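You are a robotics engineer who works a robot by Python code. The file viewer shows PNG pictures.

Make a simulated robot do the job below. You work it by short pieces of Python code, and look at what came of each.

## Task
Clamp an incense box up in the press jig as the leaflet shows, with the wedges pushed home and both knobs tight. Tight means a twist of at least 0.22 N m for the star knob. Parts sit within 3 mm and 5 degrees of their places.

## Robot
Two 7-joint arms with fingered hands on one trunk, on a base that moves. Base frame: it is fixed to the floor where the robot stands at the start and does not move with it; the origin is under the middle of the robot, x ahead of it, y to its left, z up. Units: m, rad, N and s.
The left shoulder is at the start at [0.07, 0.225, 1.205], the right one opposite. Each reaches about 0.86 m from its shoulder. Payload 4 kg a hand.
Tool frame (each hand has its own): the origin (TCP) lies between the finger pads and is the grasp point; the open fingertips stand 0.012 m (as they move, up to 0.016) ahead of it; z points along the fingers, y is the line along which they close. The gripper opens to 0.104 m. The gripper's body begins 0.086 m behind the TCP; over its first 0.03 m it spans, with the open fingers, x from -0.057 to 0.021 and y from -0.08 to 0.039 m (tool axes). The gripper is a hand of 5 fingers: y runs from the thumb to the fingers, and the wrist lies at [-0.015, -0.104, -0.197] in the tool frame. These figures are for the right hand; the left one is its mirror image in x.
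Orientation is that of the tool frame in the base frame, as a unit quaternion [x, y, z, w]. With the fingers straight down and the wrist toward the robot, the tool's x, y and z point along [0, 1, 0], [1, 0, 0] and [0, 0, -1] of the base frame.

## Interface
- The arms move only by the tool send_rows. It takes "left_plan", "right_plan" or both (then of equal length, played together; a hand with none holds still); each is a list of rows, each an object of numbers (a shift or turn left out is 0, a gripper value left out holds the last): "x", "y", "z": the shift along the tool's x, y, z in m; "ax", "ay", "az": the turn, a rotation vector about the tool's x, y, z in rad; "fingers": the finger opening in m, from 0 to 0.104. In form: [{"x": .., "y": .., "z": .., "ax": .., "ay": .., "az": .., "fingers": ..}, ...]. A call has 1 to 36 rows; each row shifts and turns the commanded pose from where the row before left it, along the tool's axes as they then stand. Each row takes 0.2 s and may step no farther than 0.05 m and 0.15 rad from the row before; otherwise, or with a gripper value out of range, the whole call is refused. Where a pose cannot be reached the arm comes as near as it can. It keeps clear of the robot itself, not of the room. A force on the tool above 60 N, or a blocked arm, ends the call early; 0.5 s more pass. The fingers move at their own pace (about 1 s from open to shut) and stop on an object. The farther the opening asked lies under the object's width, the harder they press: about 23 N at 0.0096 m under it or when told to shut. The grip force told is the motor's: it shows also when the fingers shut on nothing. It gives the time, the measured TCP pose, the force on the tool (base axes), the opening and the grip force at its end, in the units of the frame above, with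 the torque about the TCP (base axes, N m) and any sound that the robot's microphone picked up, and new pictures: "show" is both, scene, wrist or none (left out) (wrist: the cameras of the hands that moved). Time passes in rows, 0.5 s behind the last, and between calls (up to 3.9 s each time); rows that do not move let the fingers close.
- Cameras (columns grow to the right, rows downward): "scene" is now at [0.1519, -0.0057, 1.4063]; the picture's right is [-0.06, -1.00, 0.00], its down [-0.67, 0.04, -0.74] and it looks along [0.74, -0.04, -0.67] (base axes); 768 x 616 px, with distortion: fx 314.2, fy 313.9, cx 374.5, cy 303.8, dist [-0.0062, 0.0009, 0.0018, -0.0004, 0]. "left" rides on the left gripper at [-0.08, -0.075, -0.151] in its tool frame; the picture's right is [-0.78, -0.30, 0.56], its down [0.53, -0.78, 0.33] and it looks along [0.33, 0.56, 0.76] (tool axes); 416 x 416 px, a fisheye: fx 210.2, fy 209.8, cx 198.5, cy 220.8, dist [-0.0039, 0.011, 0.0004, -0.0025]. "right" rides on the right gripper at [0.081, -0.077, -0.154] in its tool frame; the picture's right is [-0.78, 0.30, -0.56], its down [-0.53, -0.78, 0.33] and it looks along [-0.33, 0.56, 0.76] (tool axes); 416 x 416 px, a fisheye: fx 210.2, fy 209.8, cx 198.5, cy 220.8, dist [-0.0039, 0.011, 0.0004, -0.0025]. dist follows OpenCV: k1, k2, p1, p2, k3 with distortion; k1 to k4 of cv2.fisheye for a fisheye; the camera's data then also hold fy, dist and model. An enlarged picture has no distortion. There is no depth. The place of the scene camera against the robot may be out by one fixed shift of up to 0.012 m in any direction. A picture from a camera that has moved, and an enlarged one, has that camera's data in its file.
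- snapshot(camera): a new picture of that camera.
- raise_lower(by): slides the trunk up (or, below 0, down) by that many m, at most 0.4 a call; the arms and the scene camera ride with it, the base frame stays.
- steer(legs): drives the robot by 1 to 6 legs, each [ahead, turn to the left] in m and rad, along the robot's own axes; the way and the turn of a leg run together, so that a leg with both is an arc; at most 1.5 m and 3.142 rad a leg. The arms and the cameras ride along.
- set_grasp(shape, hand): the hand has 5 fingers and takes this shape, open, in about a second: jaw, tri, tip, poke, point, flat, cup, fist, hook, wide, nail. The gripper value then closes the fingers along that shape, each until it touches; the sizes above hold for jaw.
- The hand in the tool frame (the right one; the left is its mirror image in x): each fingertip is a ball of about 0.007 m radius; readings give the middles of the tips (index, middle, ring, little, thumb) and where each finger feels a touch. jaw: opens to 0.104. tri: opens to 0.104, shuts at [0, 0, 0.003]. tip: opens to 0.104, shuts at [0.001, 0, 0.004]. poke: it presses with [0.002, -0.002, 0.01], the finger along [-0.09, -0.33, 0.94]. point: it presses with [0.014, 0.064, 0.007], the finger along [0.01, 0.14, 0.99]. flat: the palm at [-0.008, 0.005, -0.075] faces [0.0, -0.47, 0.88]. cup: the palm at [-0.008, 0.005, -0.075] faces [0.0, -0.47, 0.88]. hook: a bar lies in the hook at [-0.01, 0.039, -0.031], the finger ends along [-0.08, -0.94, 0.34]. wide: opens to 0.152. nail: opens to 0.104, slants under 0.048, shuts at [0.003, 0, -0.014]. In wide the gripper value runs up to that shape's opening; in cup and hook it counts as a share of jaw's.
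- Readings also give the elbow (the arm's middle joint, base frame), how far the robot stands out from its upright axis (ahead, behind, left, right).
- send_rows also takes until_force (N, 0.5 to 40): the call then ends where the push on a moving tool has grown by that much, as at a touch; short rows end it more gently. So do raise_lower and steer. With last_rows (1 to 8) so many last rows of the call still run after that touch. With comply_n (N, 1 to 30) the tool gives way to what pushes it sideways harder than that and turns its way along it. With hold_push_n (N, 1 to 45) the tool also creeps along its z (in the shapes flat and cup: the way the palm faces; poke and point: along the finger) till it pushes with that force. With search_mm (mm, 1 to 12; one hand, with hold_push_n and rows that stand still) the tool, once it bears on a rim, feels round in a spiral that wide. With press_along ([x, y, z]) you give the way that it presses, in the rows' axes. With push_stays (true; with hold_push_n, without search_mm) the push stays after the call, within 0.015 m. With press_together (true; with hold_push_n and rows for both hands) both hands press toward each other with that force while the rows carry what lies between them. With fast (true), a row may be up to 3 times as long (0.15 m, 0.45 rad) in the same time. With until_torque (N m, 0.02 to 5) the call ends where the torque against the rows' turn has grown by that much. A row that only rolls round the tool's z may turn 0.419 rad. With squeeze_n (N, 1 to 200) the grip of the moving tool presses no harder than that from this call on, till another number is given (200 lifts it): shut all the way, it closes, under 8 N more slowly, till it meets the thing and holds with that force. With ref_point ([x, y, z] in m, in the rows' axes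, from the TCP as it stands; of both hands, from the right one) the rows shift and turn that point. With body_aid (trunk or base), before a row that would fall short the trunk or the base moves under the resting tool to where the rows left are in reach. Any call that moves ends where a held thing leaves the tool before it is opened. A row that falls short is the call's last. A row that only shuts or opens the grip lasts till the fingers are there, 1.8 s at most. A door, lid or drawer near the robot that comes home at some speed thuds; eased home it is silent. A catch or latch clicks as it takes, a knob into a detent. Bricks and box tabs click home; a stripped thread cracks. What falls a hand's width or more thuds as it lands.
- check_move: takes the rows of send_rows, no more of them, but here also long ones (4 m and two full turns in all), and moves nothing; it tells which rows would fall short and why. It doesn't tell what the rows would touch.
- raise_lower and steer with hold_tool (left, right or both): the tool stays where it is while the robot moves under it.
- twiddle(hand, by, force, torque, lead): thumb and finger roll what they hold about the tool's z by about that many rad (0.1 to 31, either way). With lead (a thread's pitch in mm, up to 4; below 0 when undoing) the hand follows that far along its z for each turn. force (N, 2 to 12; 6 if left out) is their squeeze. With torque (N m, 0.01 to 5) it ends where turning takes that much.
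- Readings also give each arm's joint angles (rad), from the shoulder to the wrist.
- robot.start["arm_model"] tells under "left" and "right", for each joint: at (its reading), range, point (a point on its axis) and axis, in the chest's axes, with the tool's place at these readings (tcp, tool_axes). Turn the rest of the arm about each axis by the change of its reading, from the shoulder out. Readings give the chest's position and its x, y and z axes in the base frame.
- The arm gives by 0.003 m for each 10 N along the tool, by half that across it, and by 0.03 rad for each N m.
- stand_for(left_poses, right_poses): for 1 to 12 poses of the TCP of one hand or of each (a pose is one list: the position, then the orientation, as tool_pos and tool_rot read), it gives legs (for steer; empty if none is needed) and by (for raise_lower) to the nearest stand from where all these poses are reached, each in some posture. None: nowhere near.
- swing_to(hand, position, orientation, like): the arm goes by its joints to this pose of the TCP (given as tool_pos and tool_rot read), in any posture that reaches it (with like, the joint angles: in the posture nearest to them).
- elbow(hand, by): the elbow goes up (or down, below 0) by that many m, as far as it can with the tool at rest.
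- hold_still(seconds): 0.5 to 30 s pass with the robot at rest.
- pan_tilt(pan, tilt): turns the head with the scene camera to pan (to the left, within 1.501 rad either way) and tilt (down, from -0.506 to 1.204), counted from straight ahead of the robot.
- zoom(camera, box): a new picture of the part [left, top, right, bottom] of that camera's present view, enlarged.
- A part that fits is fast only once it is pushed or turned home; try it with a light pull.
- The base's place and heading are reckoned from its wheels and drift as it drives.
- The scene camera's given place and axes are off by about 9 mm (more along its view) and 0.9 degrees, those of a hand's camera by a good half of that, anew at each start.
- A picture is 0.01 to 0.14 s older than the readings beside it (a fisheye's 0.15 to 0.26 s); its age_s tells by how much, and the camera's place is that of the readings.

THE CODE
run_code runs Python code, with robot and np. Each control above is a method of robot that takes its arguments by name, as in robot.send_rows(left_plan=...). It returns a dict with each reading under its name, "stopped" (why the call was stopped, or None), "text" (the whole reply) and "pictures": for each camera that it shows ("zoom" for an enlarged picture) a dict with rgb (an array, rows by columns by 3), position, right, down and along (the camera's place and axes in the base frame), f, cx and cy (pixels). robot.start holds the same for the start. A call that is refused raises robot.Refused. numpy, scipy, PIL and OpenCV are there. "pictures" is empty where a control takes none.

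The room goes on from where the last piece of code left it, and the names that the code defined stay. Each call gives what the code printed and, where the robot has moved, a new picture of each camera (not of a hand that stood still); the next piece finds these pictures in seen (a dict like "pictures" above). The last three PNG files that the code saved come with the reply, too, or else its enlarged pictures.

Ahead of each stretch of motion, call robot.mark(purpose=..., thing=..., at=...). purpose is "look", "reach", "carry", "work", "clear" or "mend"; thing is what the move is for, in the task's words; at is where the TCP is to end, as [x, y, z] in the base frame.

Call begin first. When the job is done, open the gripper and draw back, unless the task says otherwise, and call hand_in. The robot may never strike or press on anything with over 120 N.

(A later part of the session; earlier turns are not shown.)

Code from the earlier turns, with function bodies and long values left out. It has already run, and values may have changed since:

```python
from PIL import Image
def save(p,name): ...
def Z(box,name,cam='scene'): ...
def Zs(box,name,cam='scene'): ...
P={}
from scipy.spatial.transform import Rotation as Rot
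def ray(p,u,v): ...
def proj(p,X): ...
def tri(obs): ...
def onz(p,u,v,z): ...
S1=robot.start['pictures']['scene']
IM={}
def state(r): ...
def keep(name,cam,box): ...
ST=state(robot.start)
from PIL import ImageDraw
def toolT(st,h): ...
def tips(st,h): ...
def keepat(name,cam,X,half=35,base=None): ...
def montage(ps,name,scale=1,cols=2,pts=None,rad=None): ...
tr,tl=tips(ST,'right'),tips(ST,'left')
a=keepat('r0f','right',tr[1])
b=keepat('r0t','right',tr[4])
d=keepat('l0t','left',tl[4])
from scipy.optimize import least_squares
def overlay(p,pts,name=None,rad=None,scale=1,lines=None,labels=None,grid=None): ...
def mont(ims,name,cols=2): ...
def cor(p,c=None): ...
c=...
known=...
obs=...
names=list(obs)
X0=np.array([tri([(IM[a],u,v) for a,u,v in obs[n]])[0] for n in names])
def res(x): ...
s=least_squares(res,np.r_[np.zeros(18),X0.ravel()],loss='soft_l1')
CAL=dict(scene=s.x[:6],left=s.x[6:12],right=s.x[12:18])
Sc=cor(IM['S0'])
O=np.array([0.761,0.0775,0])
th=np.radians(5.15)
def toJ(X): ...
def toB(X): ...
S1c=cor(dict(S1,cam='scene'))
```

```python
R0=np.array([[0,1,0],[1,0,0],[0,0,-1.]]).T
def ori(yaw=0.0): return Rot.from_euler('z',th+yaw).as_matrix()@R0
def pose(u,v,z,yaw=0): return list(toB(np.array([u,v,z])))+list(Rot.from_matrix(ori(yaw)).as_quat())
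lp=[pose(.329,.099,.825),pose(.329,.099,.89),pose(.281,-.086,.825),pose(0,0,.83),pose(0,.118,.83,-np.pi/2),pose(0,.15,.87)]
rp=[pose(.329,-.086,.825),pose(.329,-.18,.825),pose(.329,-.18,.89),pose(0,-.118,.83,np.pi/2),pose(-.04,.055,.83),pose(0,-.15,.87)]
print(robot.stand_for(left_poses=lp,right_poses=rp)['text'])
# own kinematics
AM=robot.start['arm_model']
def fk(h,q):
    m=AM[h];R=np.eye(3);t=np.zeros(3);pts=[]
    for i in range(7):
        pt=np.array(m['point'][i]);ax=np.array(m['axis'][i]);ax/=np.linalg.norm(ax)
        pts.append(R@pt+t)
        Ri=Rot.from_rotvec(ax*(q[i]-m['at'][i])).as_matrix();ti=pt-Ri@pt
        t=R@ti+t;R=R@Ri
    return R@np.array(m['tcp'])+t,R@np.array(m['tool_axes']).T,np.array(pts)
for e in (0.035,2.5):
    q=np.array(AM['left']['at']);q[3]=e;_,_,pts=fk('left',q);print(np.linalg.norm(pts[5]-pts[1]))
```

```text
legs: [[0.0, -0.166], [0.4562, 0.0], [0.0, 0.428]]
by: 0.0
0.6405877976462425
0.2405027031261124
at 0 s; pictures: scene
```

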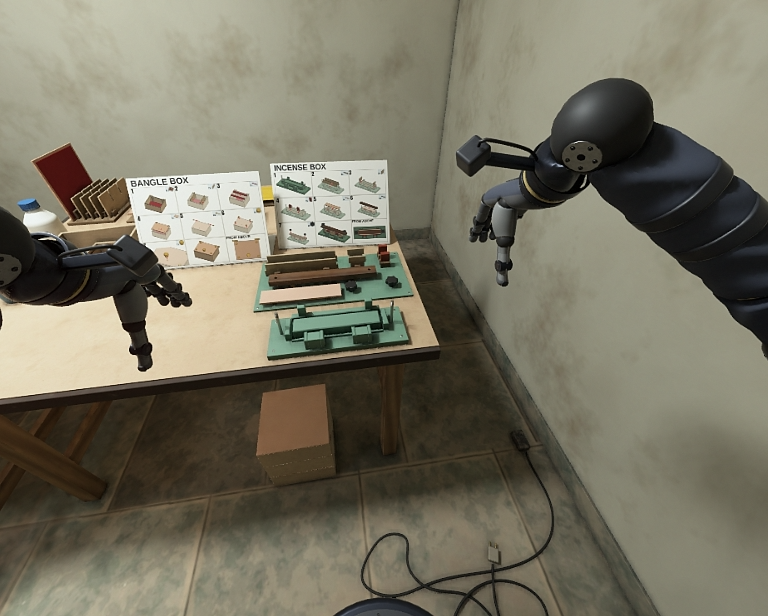

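```python
def ik(h,p,R,q0,chest_p,chest_R):
    pc=chest_R.T@(np.array(p)-chest_p);Rc=chest_R.T@R
    rg=np.array(AM[h]['range'])
    def f(q):
        t,Rq,_=fk(h,q);return np.r_[(t-pc)*1000,Rot.from_matrix(Rq.T@Rc).as_rotvec()*200,0.3*(q-q0)]
    s=least_squares(f,np.clip(q0,rg[:,0]+.051,rg[:,1]-.051),bounds=(rg[:,0]+.05,rg[:,1]-.05))
    t,Rq,pts=fk(h,s.x)
    return s.x,np.linalg.norm(s.fun[:6]),chest_R@pts[3]+chest_p,np.linalg.norm(pts[5]-pts[1])
for dz in (0,-0.1):
  cp=np.array([0.36,0.016,1.205+dz]);cR=Rot.from_euler('z',0.09).as_matrix()
  for h,ps in (('left',lp),('right',rp)):
    for ps_ in ps:
        q,e,el,d=ik(h,ps_[:3],Rot.from_quat(ps_[3:]).as_matrix(),np.array(AM[h]['at']),cp,cR)
        print(dz,h,toJ(np.array(ps_[:3])),q.round(2),round(e,2),toJ(el).round(2),round(d,3))
```

```text
0 left [0.329 0.099 0.825] [ 0.95  0.16 -0.77  0.89  0.37 -1.04  0.53] 0.0 [-0.06  0.24  1.03] 0.595
0 left [0.329 0.099 0.89 ] [ 1.01  0.19 -0.75  1.02  0.41 -1.2   0.53] 0.0 [-0.05  0.25  1.04] 0.578
0 left [ 0.281 -0.086  0.825] [ 0.98 -0.16 -0.94  0.78  0.2  -1.12  0.85] 0.0 [-0.06  0.13  1.04] 0.607
0 left [0.   0.   0.83] [ 0.45  0.35 -1.11  2.13 -0.03 -1.74  1.13] 0.0 [-0.19  0.29  0.92] 0.345
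0 left [0.    0.118 0.83 ] [ 0.32  0.66 -0.51  1.95  1.27 -1.43 -0.88] 0.0 [-0.23  0.4   0.96] 0.393
0 left [0.   0.15 0.87] [ 0.25  0.75 -0.69  2.4   0.25 -1.59  0.96] 0.0 [-0.26  0.42  0.97] 0.271
0 right [ 0.329 -0.086  0.825] [ 1.15  0.11 -1.28  0.78 -2.49  0.94 -2.33] 0.0 [-0.03 -0.27  1.07] 0.607
0 right [ 0.329 -0.18   0.825] [ 1.11  0.33 -1.22  0.92 -2.43  0.92 -2.44] 0.0 [-0.05 -0.34  1.07] 0.591
0 right [ 0.329 -0.18   0.89 ] [ 1.18  0.38 -1.19  1.05 -2.39  1.06 -2.44] 0.0 [-0.04 -0.35  1.09] 0.575
0 right [-0.    -0.118  0.83 ] [ 1.8   0.58 -2.52  2.04 -2.07  0.12 -2.95] 22.23 [-0.06 -0.42  1.25] 0.37
0 right [-0.04   0.055  0.83 ] [ 0.98  0.09 -1.7   1.96 -2.81  1.81 -1.35] 0.0 [-0.06 -0.26  1.02] 0.39
0 right [-0.   -0.15  0.87] [ 0.83  0.79 -1.36  2.36 -2.81  1.61 -1.72] 0.0 [-0.15 -0.47  1.04] 0.282
-0.1 left [0.329 0.099 0.825] [ 1.05  0.2  -0.75  1.06  0.44 -1.27  0.53] 0.0 [-0.05  0.25  0.96] 0.572
-0.1 left [0.329 0.099 0.89 ] [ 1.15  0.21 -0.73  1.1   0.48 -1.39  0.52] 0.0 [-0.03  0.26  0.98] 0.567
-0.1 left [ 0.281 -0.086  0.825] [ 1.09 -0.12 -0.91  0.97  0.28 -1.35  0.82] 0.0 [-0.04  0.14  0.97] 0.585
-0.1 left [0.   0.   0.83] [ 0.91  0.38 -1.27  2.27  0.4  -1.96  1.43] 0.0 [-0.08  0.31  0.92] 0.306
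-0.1 left [0.    0.118 0.83 ] [ 0.47  0.64 -0.4   2.08  1.37 -1.66 -0.69] 0.0 [-0.2   0.39  0.87] 0.359
-0.1 left [0.   0.15 0.87] [ 0.54  0.66 -0.58  2.46  0.54 -1.95  0.93] 11.09 [-0.18  0.39  0.89] 0.251
-0.1 right [ 0.329 -0.086  0.825] [ 1.27  0.18 -1.23  0.97 -2.43  1.15 -2.33] 0.0 [-0.02 -0.29  1.01] 0.585
-0.1 right [ 0.329 -0.18   0.825] [ 1.23  0.39 -1.18  1.09 -2.37  1.12 -2.45] 0.0 [-0.04 -0.36  1.01] 0.568
-0.1 right [ 0.329 -0.18   0.89 ] [ 1.32  0.4  -1.14  1.13 -2.31  1.24 -2.47] 0.0 [-0.03 -0.36  1.04] 0.563
-0.1 right [-0.    -0.118  0.83 ] [ 2.1   0.62 -2.52  2.23 -1.89  0.2  -2.95] 36.48 [-0.09 -0.43  1.23] 0.318
-0.1 right [-0.04   0.055  0.83 ] [ 1.22  0.04 -1.59  2.09 -2.52  1.96 -1.28] 0.0 [-0.03 -0.24  0.99] 0.356
-0.1 right [-0.   -0.15  0.87] [ 1.11  0.77 -1.26  2.46 -2.45  1.79 -1.68] 1.87 [-0.11 -0.47  1.  ] 0.251
at 0 s; pictures: none, as the robot has not moved
```

```python
robot.mark(purpose="reach",thing="stand at the press jig",at=[0.80,0.34,1.096])
r=robot.steer(legs=[[0.35,0.09]])
print(r['text']);ST=state(r)
```

```text
time: 2.9
left_tool_pos: [0.7918, 0.3405, 1.0962]
left_tool_rot: [0.673, 0.74, 0.0, 0.0]
left_contact_force: [-0.4, 0.6, -0.2]
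left_wrist_torque: [0.02, -0.03, -0.01]
left_opening: 0.1038
left_gripper_force: 0.0
left_shape: jaw
left_fingertips: [[-0.006, 0.058, 0.0022], [0.0111, 0.0599, 0.0043], [0.0278, 0.0592, -0.0002], [0.0425, 0.0569, -0.019], [-0.0001, -0.0587, 0.002]]
left_joint angles: [0.82, 0.855, -0.265, 2.206, 0.958, -1.941, 0.681]
left_elbow: [0.542, 0.5056, 1.0669]
right_tool_pos: [0.914, -0.1205, 1.146]
right_tool_rot: [0.673, 0.74, 0.0, 0.001]
right_contact_force: [-0.5, -1.0, -0.6]
right_wrist_torque: [-0.03, -0.02, -0.02]
right_opening: 0.1036
right_gripper_force: 0.1
right_shape: jaw
right_fingertips: [[0.0058, 0.0578, 0.0034], [-0.0107, 0.0595, 0.004], [-0.0285, 0.0594, 0.0001], [-0.0434, 0.0573, -0.0186], [0.0007, -0.06, 0.0014]]
right_joint angles: [1.447, 0.745, -0.958, 1.895, -2.077, 1.761, -2.213]
right_elbow: [0.7073, -0.3889, 1.1846]
trunk travel left (down, up): [-0.7, 0.24]
robot x, y, heading: [0.3401, 0.0144, 0.093]
stands out: [0.631, 0.27, 0.551, 0.515]
chest position: [0.3418, 0.0135, 1.2045]
chest axes: [[0.9955, 0.0943, 0.0004], [-0.0943, 0.9955, 0.0], [-0.0004, -0.0001, 1.0]]
head pan, tilt: [-0.058, 0.737]
at 3 s; pictures: scene, right, left
```

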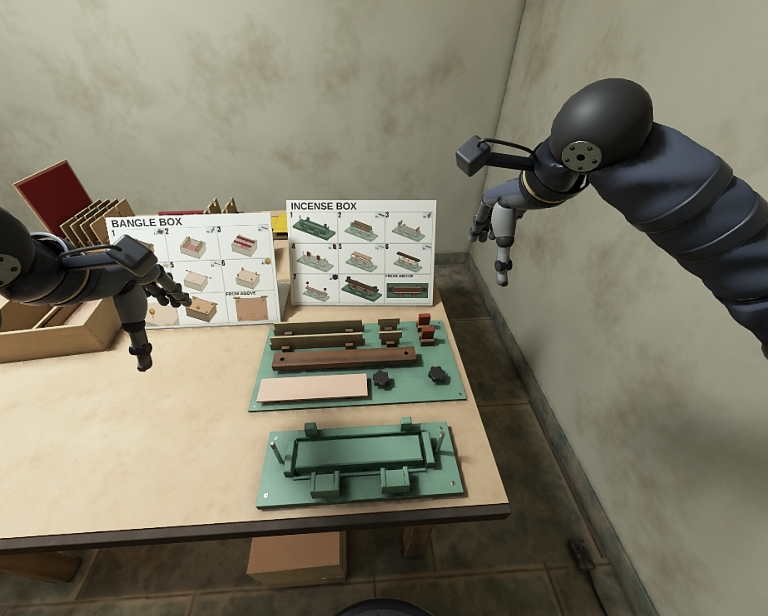

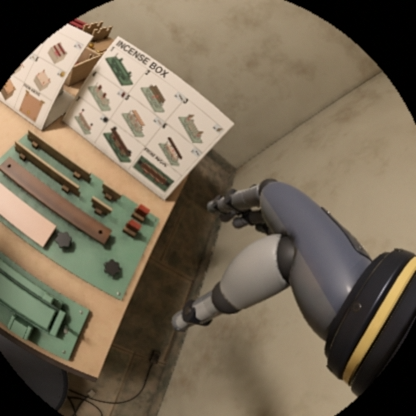

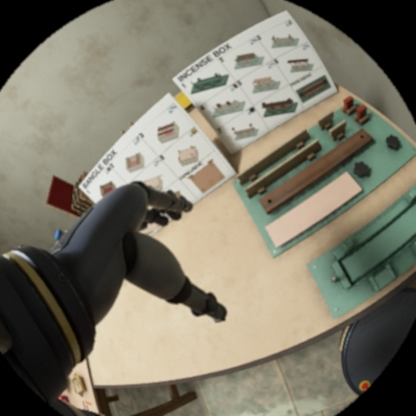

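```python
for c in ('scene','left','right'): IM[c+'1']=dict(seen[c],cam=c,st=ST)
keep('s1a','scene',[252,410,380,513]); keep('s1b','scene',[345,405,473,508]); keep('s1c','scene',[243,312,371,415]); keep('s1d','scene',[345,305,473,408])
keep('s1e','scene',[283,198,411,301]); keep('s1f','scene',[315,205,443,308])
for n,k in enumerate(['s1a','s1b']): overlay(IM[k],None,f'z{n+1}.png',scale=2)
```

```text
at 3 s; pictures: z1.png, z2.png
```

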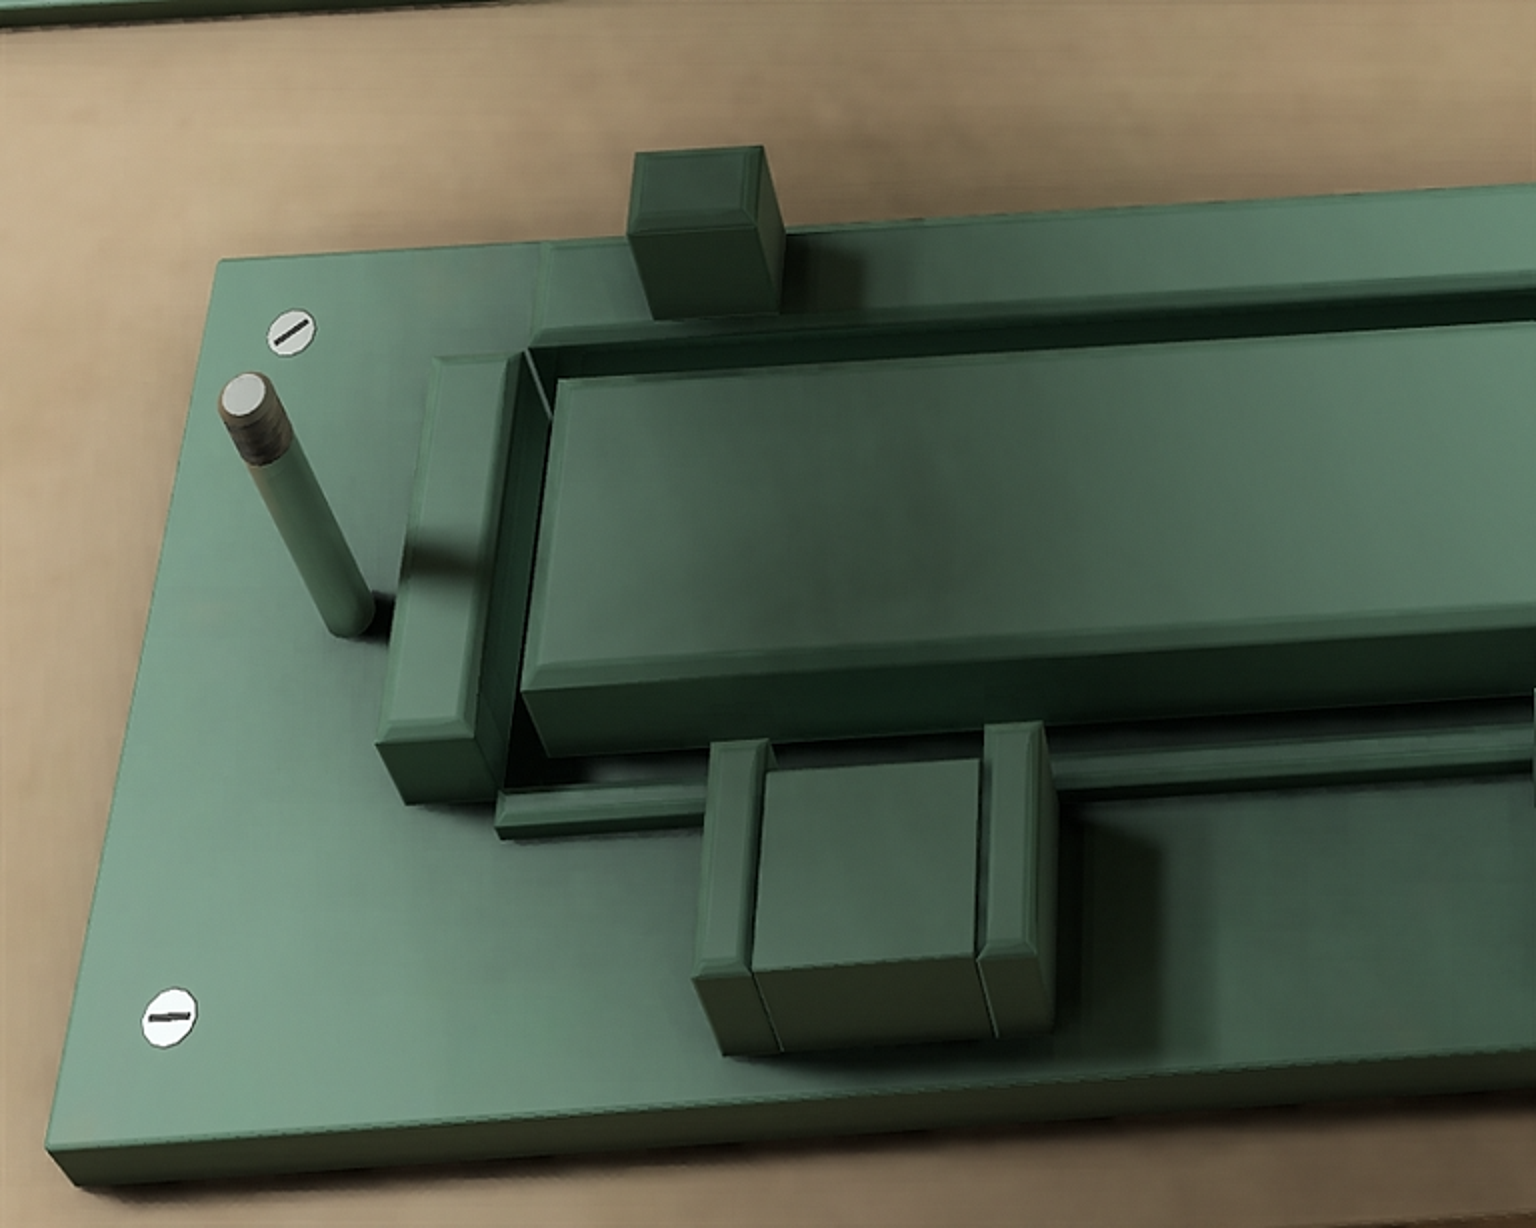

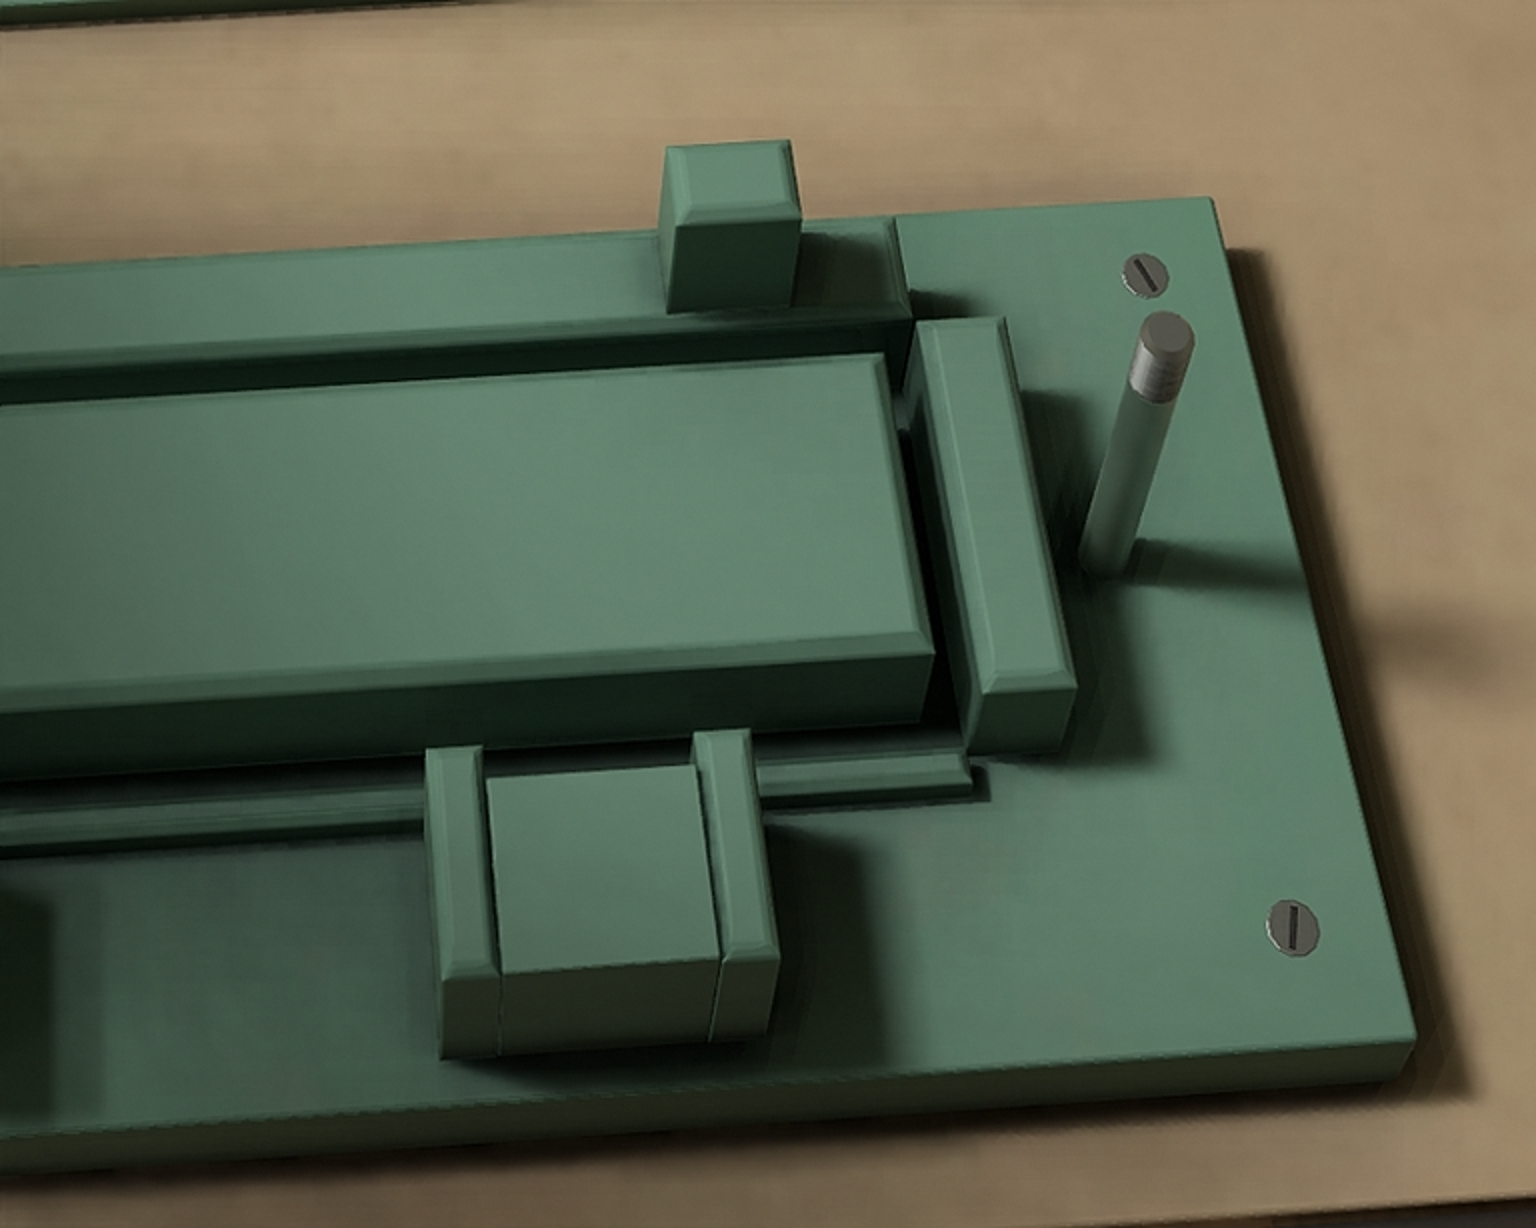

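```python
for n,k in enumerate(['s1c','s1d','s1f']): overlay(IM[k],None,f'z{n+1}.png',scale=2)
```

```text
at 3 s; pictures: z1.png, z2.png, z3.png
```

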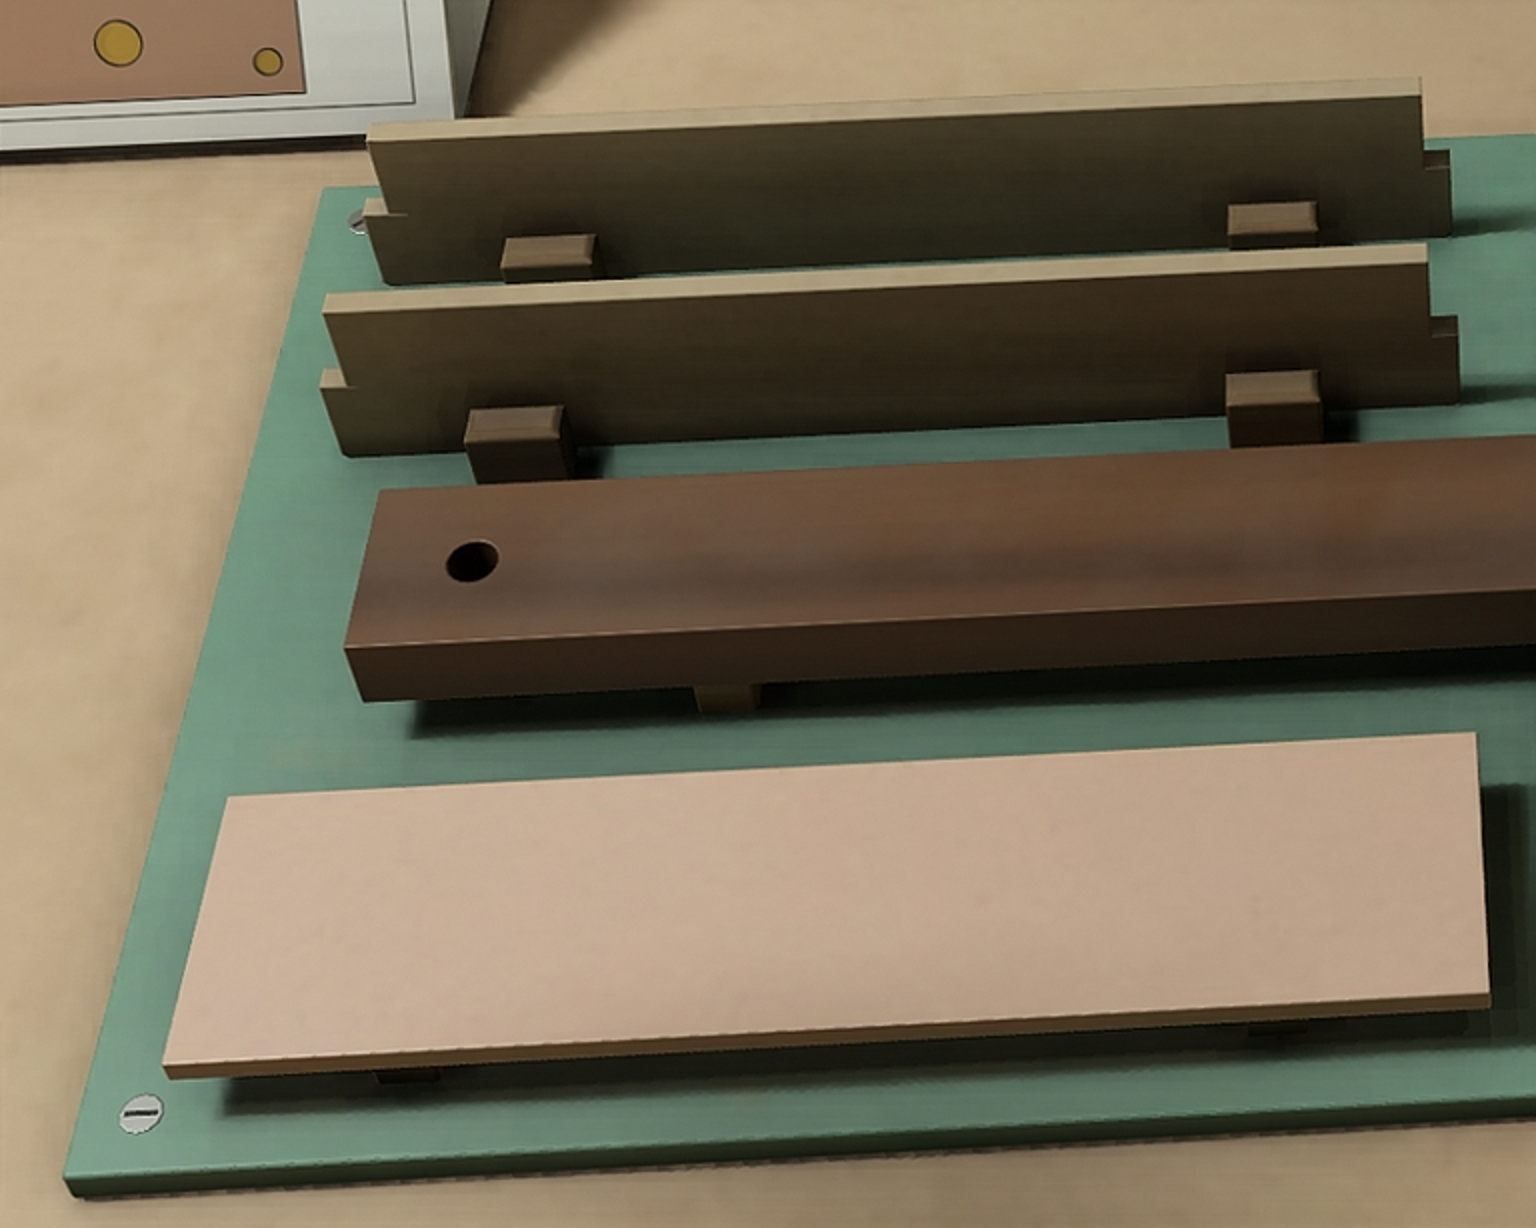

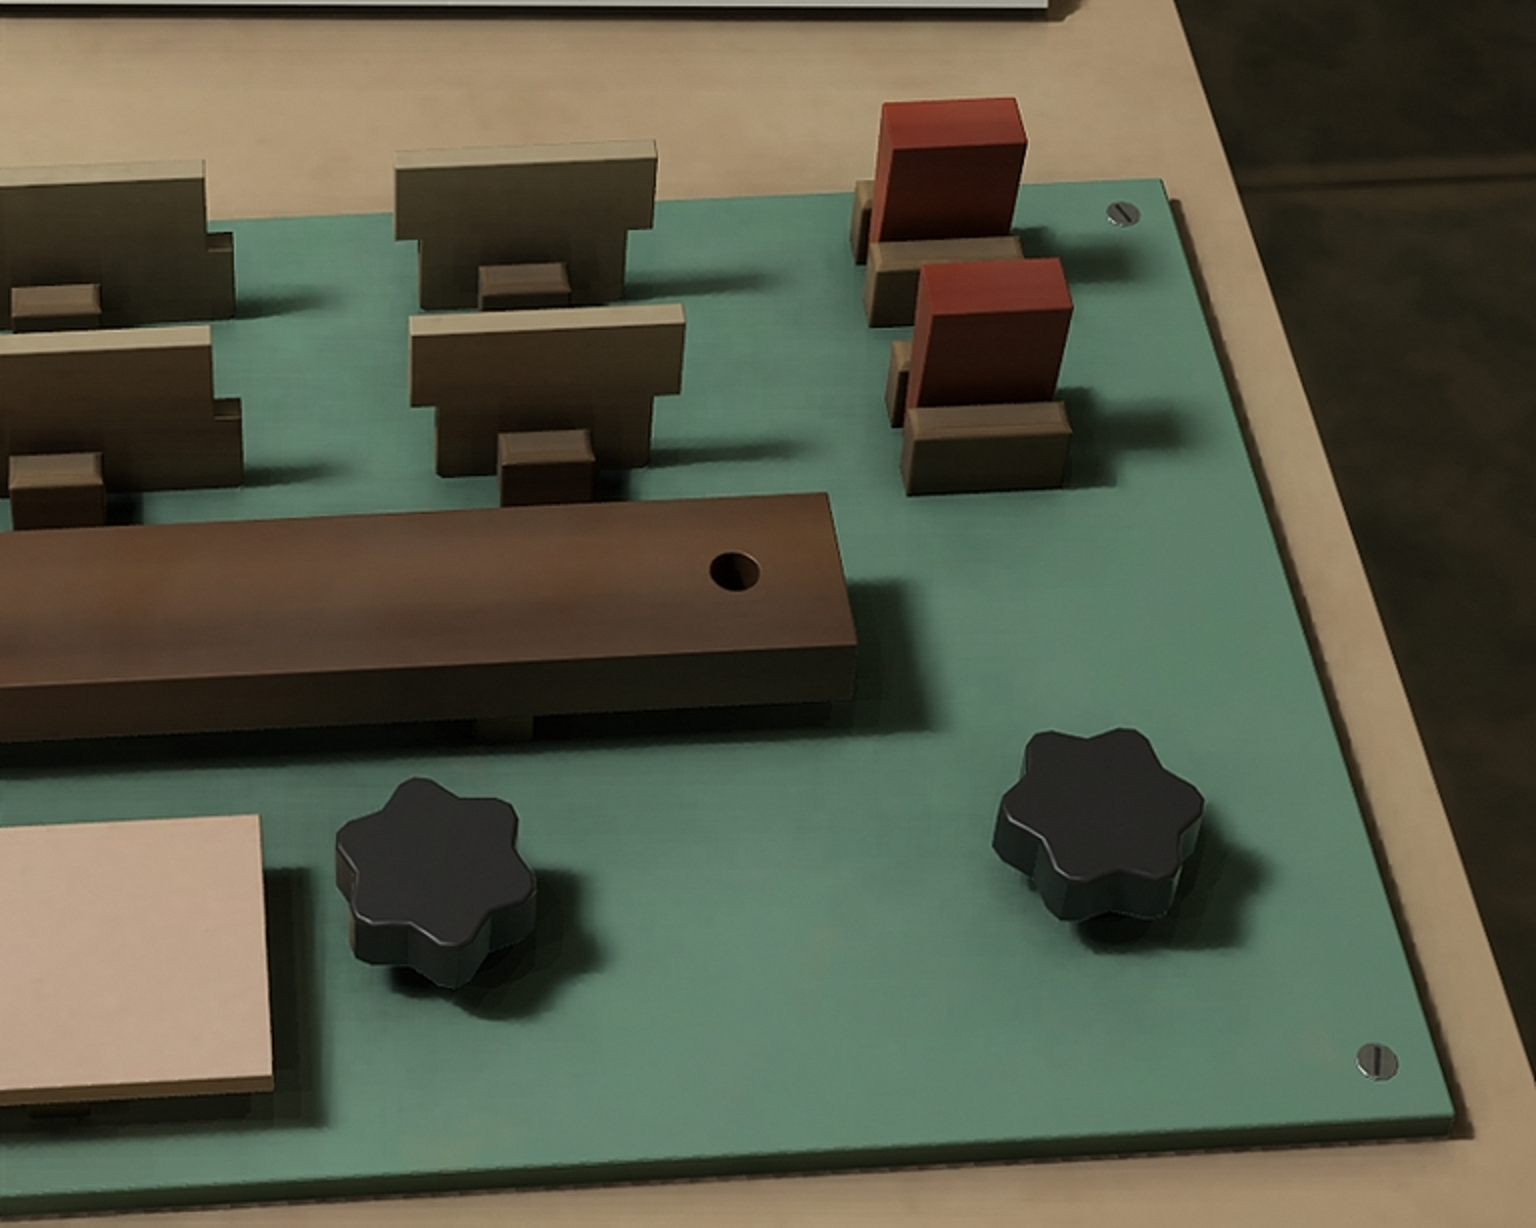

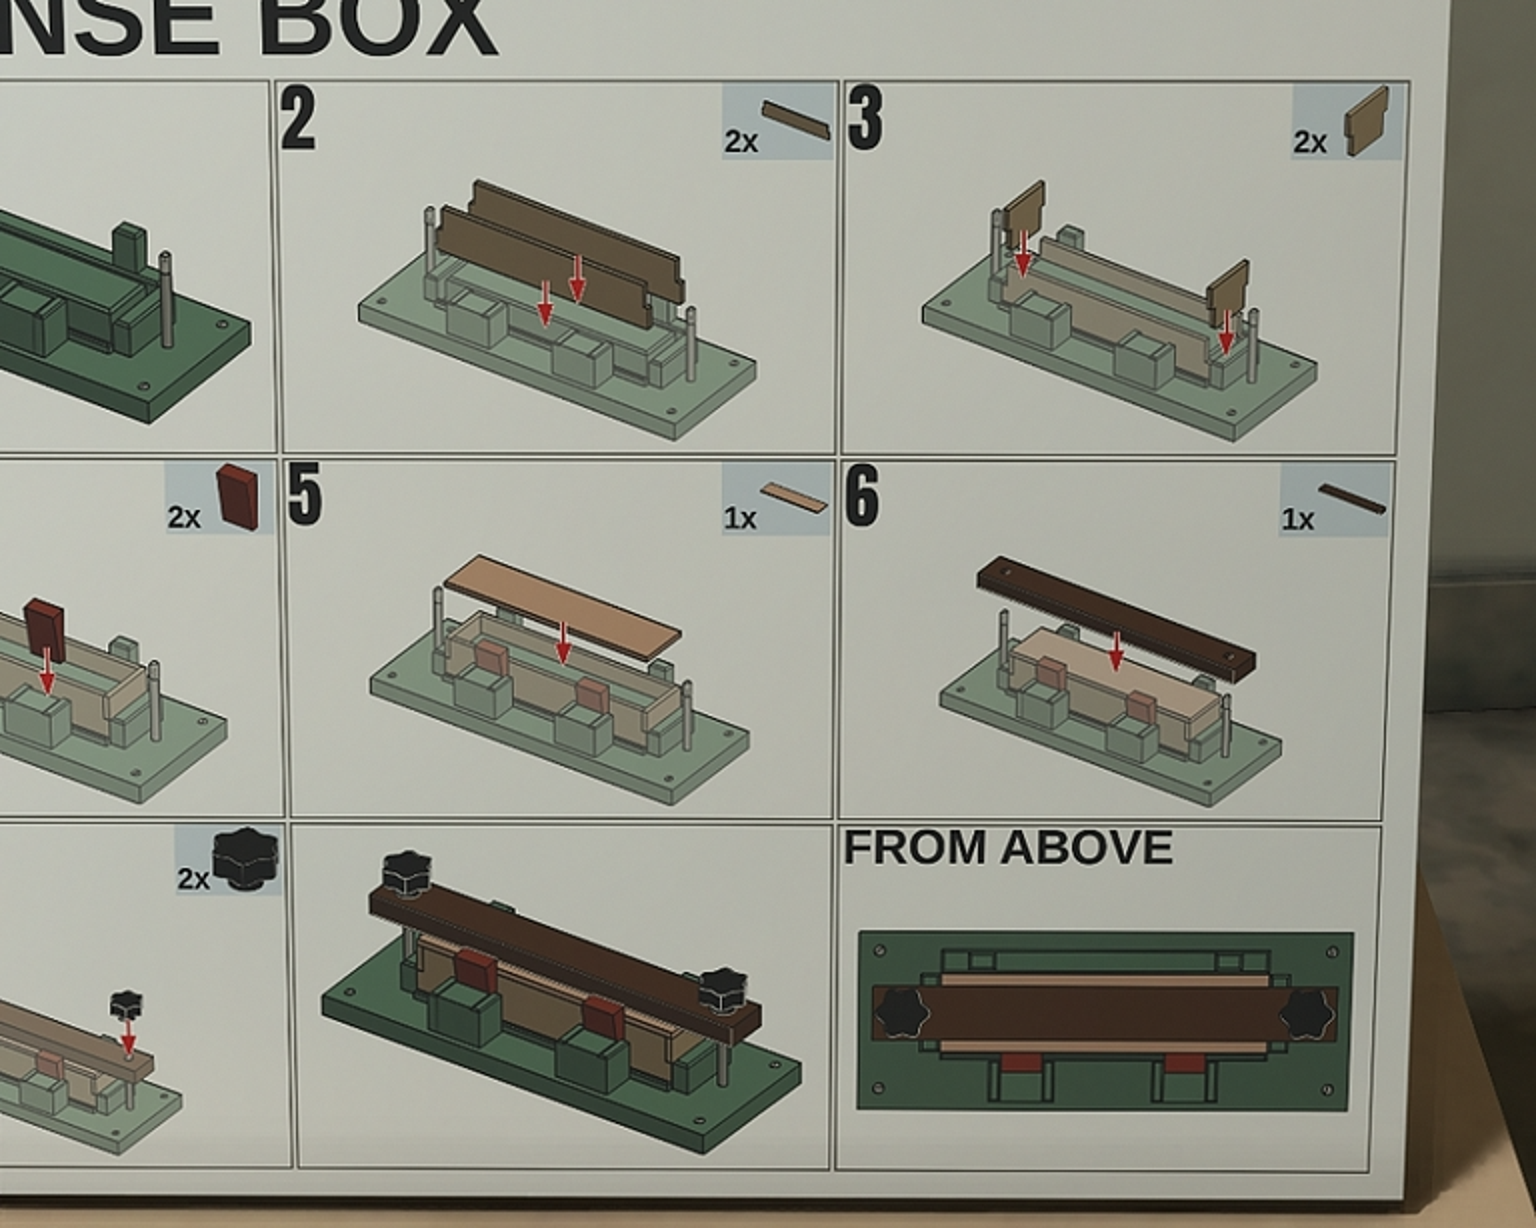

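```python
for n,k in enumerate(['s0a','s0b','s0d']): overlay(IM[k],None,f'z{n+1}.png',scale=2)
```

```text
at 3 s; pictures: z1.png, z2.png, z3.png
```

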